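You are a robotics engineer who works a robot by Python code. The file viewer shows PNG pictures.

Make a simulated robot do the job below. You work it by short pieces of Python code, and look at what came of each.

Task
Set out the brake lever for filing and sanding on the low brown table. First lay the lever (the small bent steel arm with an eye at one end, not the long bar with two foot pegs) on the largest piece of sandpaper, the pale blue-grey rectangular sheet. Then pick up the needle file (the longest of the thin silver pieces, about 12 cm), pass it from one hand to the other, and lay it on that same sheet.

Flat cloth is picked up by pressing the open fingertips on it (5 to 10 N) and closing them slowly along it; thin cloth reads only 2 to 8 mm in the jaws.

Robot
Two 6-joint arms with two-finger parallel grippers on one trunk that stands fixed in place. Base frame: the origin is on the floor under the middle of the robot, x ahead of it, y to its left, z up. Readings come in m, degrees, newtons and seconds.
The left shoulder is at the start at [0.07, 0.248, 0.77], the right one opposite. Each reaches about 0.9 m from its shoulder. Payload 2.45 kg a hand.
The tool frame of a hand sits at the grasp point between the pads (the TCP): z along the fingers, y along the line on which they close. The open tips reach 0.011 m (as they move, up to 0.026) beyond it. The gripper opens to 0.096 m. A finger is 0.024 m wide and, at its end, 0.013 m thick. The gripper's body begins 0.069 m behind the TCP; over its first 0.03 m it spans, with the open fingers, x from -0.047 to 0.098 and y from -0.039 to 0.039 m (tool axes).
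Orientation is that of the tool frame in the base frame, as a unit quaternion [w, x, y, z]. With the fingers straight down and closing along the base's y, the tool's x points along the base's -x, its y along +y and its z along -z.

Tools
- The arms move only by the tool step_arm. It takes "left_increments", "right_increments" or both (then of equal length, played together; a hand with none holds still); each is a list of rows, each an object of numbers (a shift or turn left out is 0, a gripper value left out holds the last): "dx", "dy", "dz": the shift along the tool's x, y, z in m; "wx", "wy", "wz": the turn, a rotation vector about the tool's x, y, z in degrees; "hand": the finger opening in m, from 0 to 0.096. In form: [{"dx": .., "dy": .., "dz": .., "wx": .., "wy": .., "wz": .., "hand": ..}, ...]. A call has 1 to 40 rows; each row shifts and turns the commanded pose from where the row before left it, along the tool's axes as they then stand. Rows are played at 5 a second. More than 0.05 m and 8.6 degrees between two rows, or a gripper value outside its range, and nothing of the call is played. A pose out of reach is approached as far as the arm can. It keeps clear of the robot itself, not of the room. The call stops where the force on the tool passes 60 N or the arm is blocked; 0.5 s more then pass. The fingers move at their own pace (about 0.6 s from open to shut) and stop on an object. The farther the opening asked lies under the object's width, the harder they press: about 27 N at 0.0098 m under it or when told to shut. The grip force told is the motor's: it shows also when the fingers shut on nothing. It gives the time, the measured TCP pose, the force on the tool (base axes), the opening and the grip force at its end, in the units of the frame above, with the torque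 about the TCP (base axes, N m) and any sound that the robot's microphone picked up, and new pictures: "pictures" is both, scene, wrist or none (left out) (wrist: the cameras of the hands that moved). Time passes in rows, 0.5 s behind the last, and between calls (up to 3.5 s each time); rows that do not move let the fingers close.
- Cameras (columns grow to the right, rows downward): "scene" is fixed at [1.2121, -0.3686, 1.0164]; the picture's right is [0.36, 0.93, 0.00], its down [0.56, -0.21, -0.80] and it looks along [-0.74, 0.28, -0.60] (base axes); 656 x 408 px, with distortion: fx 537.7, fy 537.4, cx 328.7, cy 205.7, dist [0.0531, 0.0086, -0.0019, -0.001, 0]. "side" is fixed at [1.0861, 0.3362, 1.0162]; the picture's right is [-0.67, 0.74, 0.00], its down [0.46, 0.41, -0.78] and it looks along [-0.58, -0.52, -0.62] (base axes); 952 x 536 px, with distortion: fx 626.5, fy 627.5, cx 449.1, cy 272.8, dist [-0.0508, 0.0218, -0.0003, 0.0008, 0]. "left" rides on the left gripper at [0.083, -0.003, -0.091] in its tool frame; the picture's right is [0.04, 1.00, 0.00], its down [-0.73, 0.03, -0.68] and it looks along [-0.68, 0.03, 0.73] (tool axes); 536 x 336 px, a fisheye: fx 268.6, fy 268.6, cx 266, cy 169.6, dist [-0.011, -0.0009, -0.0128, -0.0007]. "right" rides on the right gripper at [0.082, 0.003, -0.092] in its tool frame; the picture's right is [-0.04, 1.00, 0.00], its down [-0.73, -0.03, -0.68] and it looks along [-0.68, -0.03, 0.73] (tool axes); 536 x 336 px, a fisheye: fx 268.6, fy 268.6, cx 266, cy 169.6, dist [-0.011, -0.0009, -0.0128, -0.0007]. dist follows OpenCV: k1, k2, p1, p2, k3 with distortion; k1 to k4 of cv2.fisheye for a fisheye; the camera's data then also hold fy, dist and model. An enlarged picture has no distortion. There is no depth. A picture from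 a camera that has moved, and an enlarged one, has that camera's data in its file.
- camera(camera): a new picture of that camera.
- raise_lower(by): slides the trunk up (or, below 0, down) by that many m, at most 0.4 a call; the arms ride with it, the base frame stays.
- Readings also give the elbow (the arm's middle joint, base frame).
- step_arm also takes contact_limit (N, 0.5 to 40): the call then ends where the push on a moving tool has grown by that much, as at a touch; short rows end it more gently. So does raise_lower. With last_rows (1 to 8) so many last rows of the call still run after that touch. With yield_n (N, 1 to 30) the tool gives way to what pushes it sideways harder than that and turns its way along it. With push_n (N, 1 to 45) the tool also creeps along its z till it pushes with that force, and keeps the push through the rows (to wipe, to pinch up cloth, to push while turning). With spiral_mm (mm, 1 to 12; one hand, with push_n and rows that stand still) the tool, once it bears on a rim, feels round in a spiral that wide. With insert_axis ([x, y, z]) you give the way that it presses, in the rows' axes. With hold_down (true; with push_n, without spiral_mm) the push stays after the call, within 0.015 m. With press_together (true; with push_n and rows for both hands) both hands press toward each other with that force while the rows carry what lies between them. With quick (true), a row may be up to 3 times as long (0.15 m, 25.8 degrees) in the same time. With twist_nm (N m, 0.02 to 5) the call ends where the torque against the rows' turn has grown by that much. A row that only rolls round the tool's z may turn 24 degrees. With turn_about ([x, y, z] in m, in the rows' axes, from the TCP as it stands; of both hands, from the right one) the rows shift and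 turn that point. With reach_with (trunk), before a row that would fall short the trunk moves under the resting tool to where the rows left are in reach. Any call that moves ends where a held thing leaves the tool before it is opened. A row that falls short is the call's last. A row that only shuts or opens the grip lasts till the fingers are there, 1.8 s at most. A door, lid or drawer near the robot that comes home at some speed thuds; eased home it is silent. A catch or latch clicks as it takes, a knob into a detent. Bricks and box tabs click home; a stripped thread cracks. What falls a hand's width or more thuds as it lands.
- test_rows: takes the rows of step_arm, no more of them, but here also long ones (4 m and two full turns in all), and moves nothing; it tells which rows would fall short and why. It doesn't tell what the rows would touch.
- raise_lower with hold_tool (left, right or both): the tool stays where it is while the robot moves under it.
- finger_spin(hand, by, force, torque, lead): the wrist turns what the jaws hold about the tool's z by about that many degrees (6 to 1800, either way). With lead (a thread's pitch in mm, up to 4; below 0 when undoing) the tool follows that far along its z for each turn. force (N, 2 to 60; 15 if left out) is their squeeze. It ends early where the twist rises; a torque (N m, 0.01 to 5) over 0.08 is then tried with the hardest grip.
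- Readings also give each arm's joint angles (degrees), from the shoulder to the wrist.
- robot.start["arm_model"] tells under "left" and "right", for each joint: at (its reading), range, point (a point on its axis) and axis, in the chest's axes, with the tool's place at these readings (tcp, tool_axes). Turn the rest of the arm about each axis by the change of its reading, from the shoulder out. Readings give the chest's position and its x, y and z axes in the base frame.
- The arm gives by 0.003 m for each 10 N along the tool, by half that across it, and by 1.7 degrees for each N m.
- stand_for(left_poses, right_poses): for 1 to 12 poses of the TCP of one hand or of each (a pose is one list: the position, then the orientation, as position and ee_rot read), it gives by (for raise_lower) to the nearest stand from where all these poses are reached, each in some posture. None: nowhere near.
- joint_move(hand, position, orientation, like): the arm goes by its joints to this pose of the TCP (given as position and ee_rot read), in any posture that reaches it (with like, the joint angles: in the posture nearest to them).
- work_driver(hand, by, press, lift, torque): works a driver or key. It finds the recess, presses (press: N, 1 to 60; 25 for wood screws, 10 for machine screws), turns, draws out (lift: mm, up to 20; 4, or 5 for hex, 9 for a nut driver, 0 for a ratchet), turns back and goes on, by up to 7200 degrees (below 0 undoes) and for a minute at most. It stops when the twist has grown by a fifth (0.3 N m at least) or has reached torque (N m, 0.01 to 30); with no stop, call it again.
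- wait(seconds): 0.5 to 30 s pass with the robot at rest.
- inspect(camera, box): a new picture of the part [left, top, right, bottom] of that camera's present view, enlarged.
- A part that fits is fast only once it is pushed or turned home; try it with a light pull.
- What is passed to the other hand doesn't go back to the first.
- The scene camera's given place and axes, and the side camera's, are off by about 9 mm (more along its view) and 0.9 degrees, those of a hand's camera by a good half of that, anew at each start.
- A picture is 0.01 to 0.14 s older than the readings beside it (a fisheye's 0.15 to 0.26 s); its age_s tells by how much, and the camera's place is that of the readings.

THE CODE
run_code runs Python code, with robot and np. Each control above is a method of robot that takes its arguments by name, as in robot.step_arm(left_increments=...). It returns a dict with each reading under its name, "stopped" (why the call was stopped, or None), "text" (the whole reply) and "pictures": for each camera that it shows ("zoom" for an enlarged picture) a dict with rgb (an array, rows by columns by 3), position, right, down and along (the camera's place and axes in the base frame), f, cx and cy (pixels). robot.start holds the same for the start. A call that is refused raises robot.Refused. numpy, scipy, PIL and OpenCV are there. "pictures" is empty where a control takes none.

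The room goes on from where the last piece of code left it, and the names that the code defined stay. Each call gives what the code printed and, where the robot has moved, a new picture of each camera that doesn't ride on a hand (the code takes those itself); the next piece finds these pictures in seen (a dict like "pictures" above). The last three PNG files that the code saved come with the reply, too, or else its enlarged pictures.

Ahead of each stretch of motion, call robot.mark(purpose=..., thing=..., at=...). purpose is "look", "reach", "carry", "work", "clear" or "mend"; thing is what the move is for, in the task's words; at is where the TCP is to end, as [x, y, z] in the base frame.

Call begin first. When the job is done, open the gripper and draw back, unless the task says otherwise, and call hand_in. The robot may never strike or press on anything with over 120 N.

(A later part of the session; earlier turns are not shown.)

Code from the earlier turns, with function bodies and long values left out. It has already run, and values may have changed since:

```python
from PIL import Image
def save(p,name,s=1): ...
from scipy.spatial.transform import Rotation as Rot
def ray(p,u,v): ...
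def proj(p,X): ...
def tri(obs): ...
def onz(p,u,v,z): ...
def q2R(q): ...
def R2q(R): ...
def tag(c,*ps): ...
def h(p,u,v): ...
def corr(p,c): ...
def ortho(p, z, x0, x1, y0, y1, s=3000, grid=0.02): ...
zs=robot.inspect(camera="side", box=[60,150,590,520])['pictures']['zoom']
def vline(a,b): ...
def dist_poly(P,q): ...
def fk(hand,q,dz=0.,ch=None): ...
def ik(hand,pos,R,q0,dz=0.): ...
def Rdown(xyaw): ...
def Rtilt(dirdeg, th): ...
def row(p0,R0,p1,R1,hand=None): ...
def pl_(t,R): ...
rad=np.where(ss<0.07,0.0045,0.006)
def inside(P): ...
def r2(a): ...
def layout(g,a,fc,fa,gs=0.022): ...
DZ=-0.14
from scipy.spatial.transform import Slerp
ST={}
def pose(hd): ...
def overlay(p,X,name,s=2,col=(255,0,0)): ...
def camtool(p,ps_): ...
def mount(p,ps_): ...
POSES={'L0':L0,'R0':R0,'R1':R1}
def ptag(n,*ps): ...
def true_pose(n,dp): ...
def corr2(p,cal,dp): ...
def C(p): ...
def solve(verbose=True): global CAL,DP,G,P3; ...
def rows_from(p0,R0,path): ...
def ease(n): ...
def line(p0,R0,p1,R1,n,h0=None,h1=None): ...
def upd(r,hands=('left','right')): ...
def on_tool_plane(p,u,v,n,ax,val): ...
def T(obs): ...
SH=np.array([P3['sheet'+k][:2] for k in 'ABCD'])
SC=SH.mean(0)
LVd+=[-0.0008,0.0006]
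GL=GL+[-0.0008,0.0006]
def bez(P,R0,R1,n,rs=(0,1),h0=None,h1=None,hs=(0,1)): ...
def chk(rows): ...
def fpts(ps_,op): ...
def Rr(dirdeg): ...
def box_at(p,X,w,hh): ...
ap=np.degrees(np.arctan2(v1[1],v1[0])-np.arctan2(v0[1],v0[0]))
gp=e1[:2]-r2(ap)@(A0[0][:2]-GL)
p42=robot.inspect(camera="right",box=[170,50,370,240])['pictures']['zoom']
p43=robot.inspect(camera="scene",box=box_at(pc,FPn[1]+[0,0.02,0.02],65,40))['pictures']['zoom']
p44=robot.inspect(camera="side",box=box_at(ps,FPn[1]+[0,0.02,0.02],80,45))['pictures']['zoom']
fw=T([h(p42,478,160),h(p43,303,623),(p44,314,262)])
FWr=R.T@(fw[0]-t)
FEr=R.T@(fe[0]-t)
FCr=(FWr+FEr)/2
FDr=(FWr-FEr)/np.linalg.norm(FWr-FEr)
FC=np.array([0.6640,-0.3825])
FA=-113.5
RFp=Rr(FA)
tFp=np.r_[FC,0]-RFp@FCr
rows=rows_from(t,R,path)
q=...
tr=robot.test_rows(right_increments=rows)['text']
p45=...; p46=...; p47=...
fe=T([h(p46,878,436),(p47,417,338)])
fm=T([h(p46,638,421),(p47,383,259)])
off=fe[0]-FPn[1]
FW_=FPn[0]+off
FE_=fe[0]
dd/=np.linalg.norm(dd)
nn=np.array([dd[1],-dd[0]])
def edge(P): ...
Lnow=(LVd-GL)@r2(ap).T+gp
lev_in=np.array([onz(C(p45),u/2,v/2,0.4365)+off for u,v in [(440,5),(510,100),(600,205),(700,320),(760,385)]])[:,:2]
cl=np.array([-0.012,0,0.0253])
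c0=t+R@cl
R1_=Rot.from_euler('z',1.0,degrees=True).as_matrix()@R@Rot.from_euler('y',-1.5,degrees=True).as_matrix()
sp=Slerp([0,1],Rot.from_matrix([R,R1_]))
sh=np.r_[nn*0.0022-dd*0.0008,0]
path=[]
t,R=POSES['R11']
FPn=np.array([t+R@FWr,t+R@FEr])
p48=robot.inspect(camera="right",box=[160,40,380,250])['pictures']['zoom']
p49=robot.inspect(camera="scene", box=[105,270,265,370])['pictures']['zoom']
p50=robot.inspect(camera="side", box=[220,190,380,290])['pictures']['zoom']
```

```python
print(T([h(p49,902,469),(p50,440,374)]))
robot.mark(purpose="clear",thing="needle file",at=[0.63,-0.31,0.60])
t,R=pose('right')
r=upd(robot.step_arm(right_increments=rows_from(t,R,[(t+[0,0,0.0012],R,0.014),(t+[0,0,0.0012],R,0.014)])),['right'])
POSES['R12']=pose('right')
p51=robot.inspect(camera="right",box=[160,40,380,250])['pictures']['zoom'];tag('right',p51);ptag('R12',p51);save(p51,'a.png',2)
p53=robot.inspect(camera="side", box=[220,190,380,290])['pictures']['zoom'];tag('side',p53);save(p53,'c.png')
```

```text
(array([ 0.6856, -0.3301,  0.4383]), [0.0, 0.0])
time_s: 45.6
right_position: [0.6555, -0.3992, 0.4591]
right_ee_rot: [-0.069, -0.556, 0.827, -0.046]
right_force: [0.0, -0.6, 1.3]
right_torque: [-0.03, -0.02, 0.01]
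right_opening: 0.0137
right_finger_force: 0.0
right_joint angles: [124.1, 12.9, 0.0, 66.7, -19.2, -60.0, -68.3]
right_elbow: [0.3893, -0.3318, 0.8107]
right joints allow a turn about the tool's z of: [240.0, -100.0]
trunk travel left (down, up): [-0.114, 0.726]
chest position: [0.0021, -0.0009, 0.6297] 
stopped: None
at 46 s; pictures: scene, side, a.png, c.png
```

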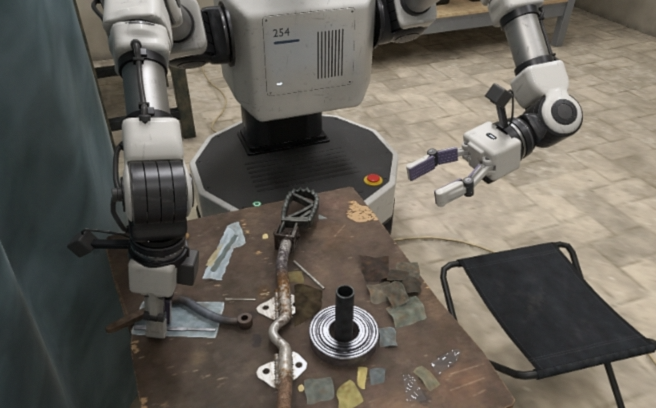

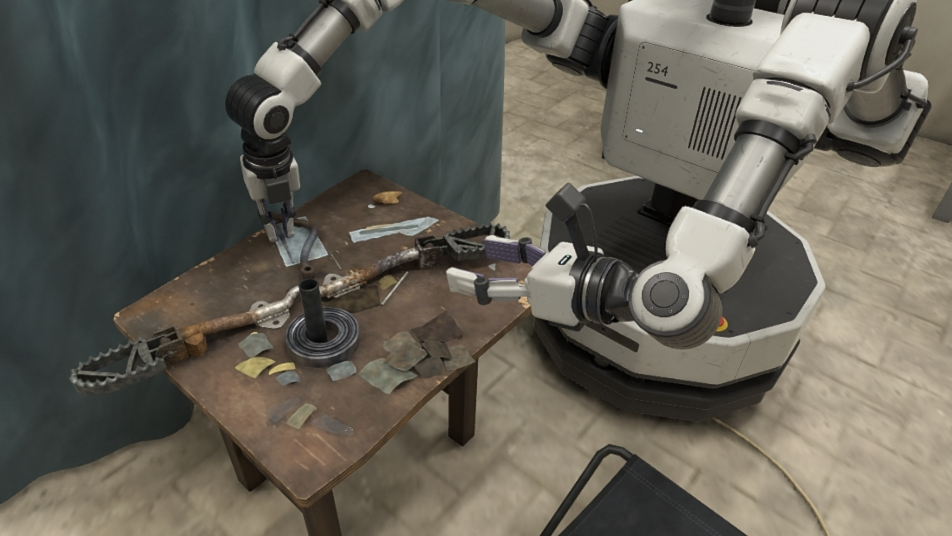

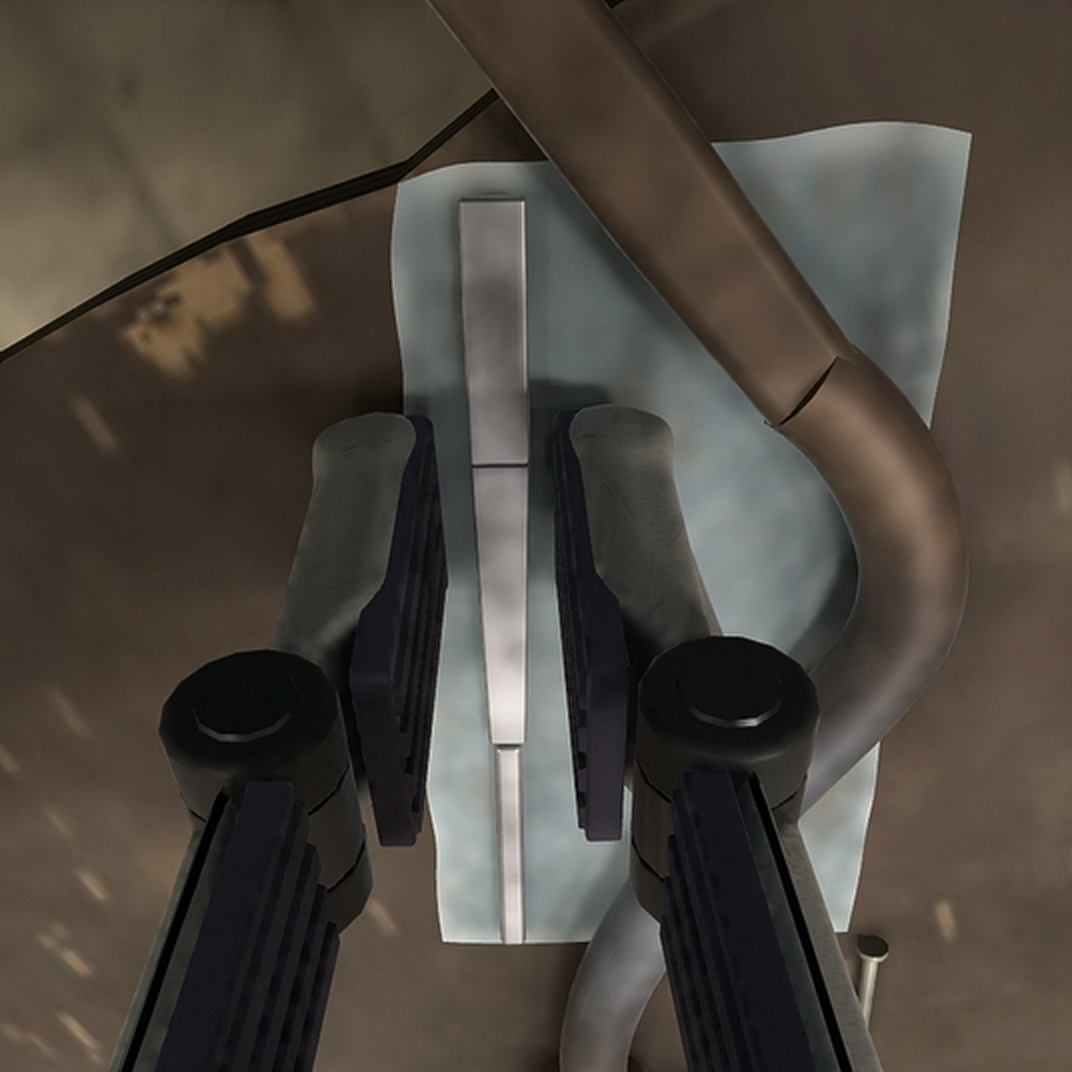

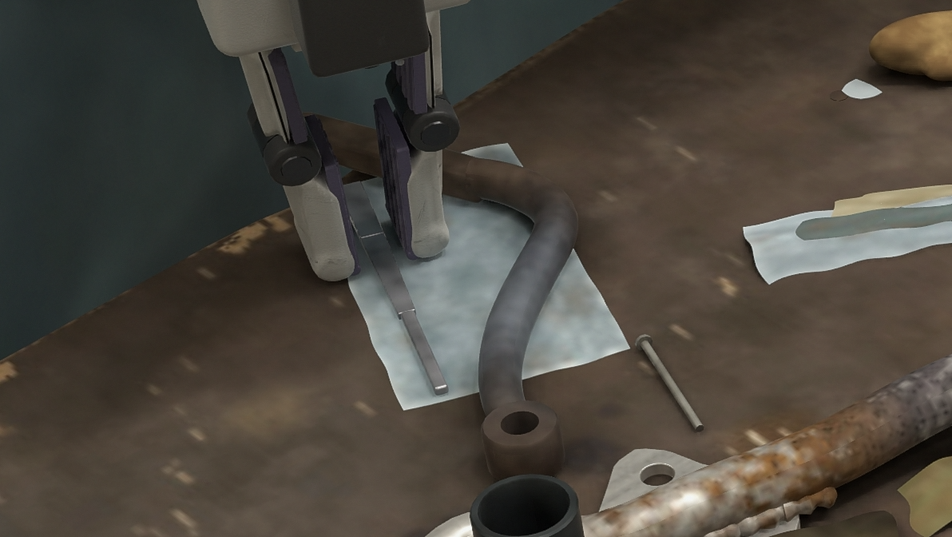

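```python
t,R=pose('right')
rows=rows_from(t,R,bez([t,t+[0,0,0.09],[0.63,-0.31,0.61]],R,R,9,h0=0.014,h1=0.096,hs=(0.3,0.95)));chk(rows)
r=upd(robot.step_arm(right_increments=rows))
p54=robot.inspect(camera="scene", box=[100,270,270,370])['pictures']['zoom'];tag('scene',p54);save(p54,'a.png',2)
zs2=robot.inspect(camera="side", box=[60,150,590,520])['pictures']['zoom'];tag('side',zs2)
Image.fromarray(np.hstack([ortho(C(z),0.429,0.40,0.96,-0.50,0.03,1400,0.05) for z in (zs,zs2)])).save('b.png')
p55=robot.inspect(camera="side", box=[220,190,380,290])['pictures']['zoom'];tag('side',p55);save(p55,'c.png')
```

```text
9 rows; max 0.0272 0.0
time_s: 47.8
left_position: [0.6564, 0.0101, 0.5866]
left_ee_rot: [0.415, 0.581, -0.531, 0.456]
left_force: [0.1, 0.0, -0.2]
left_torque: [0.02, -0.01, 0.03]
left_opening: 0.0599
left_finger_force: 0.0
left_joint angles: [127.1, -4.9, 0.0, 80.2, 88.1, -76.0, 48.0]
left_elbow: [0.3892, 0.2171, 0.8315]
right_position: [0.6315, -0.306, 0.61]
right_ee_rot: [-0.072, -0.554, 0.828, -0.05]
right_force: [0.2, 0.8, -0.2]
right_torque: [-0.01, 0.01, 0.01]
right_opening: 0.0956
right_finger_force: 0.1
right_joint angles: [139.4, 2.7, 0.0, 69.3, -12.0, -73.5, -65.4]
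right_elbow: [0.3365, -0.2659, 0.8943]
right joints allow a turn about the tool's z of: [230.0, -100.0]
trunk travel left (down, up): [-0.114, 0.726]
chest position: [0.002, -0.0006, 0.6297] 
stopped: None
at 48 s; pictures: scene, side, a.png, b.png, c.png
```

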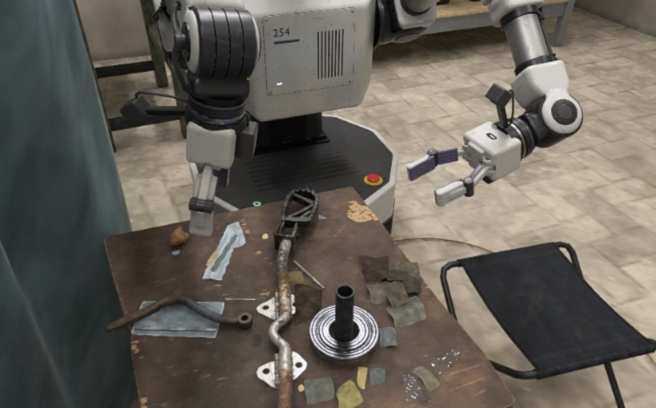

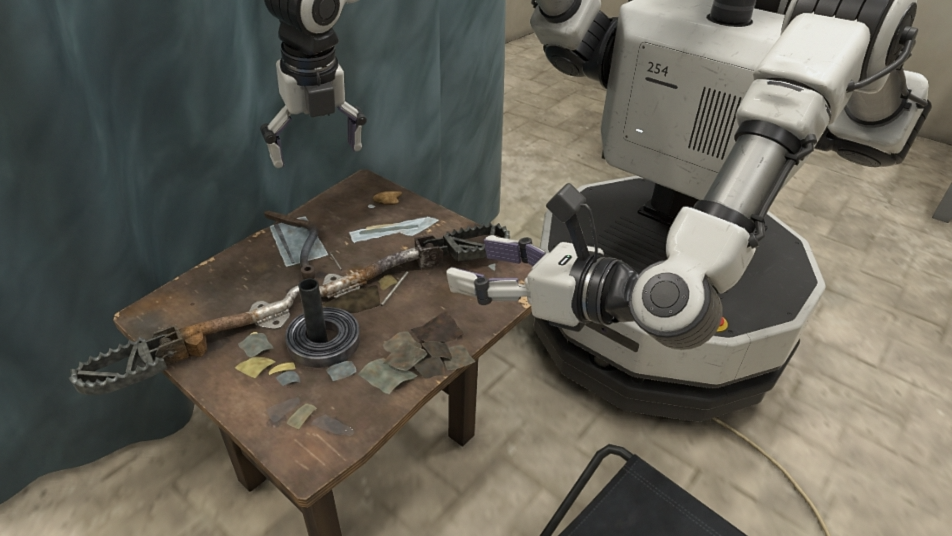

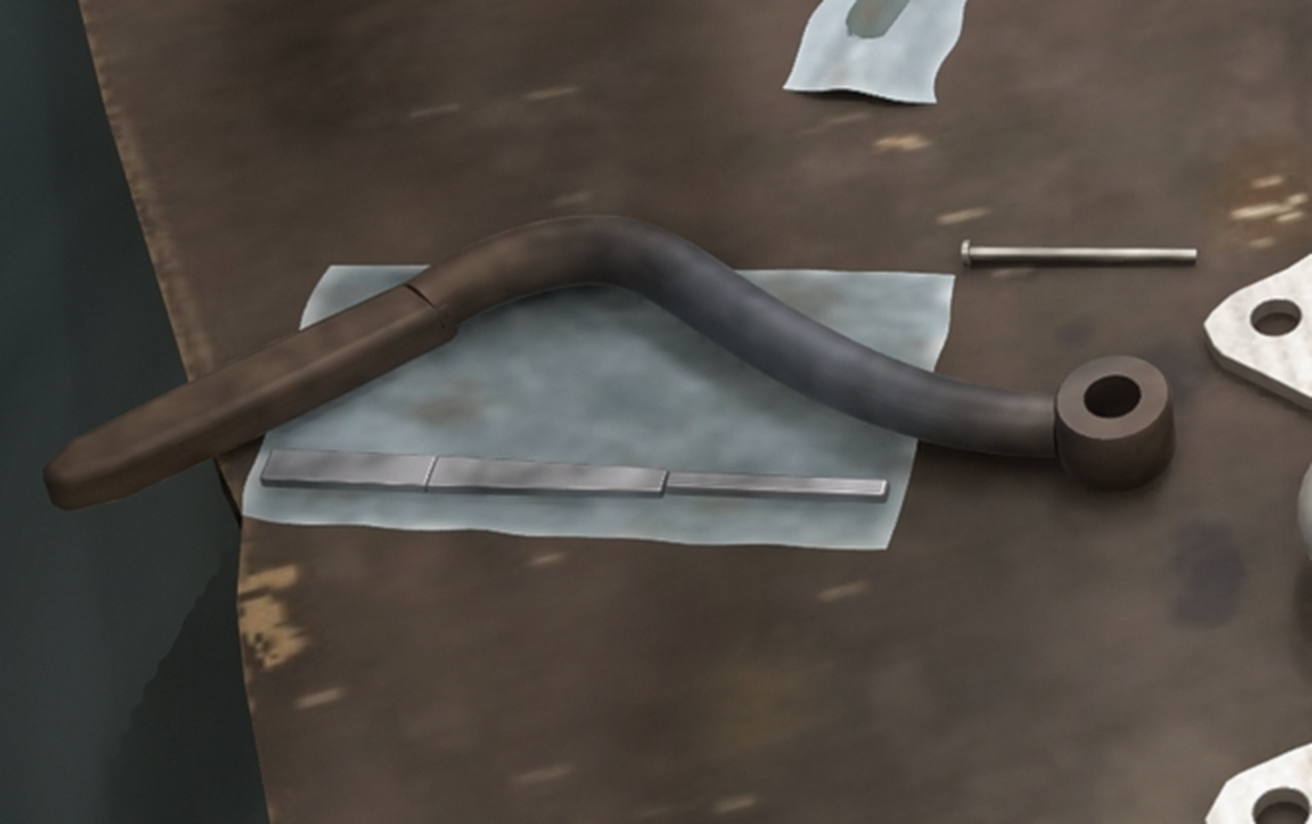

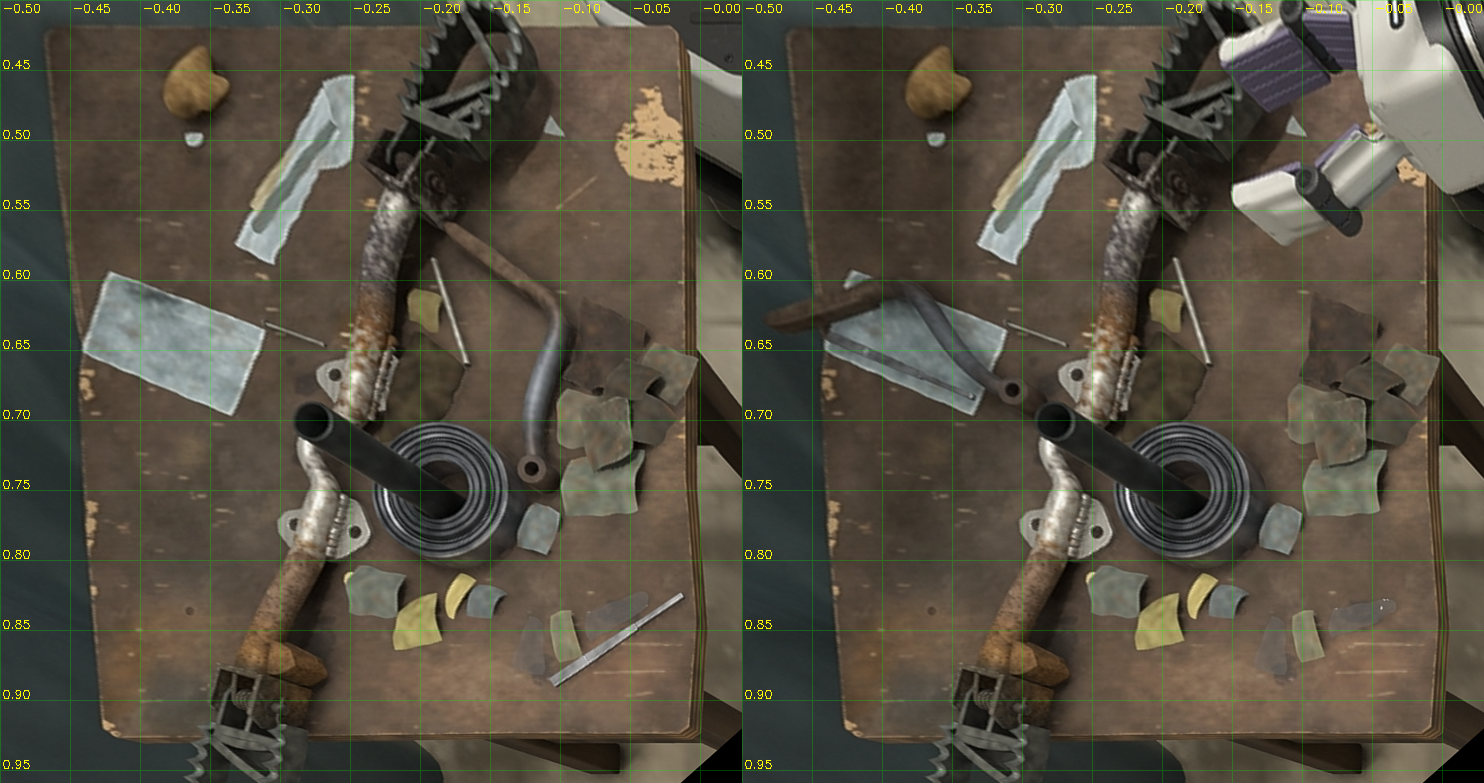

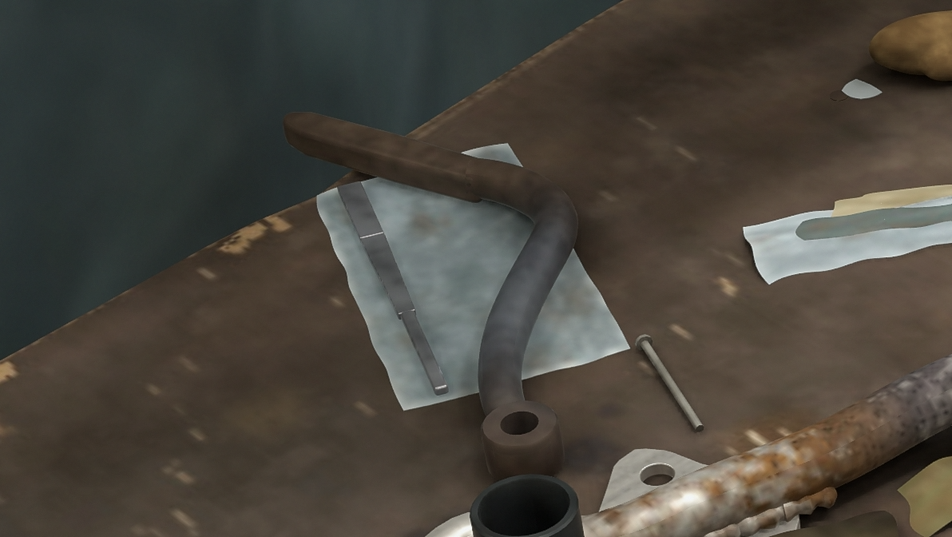

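Request:
hand_in()

```text
Handed in.
```

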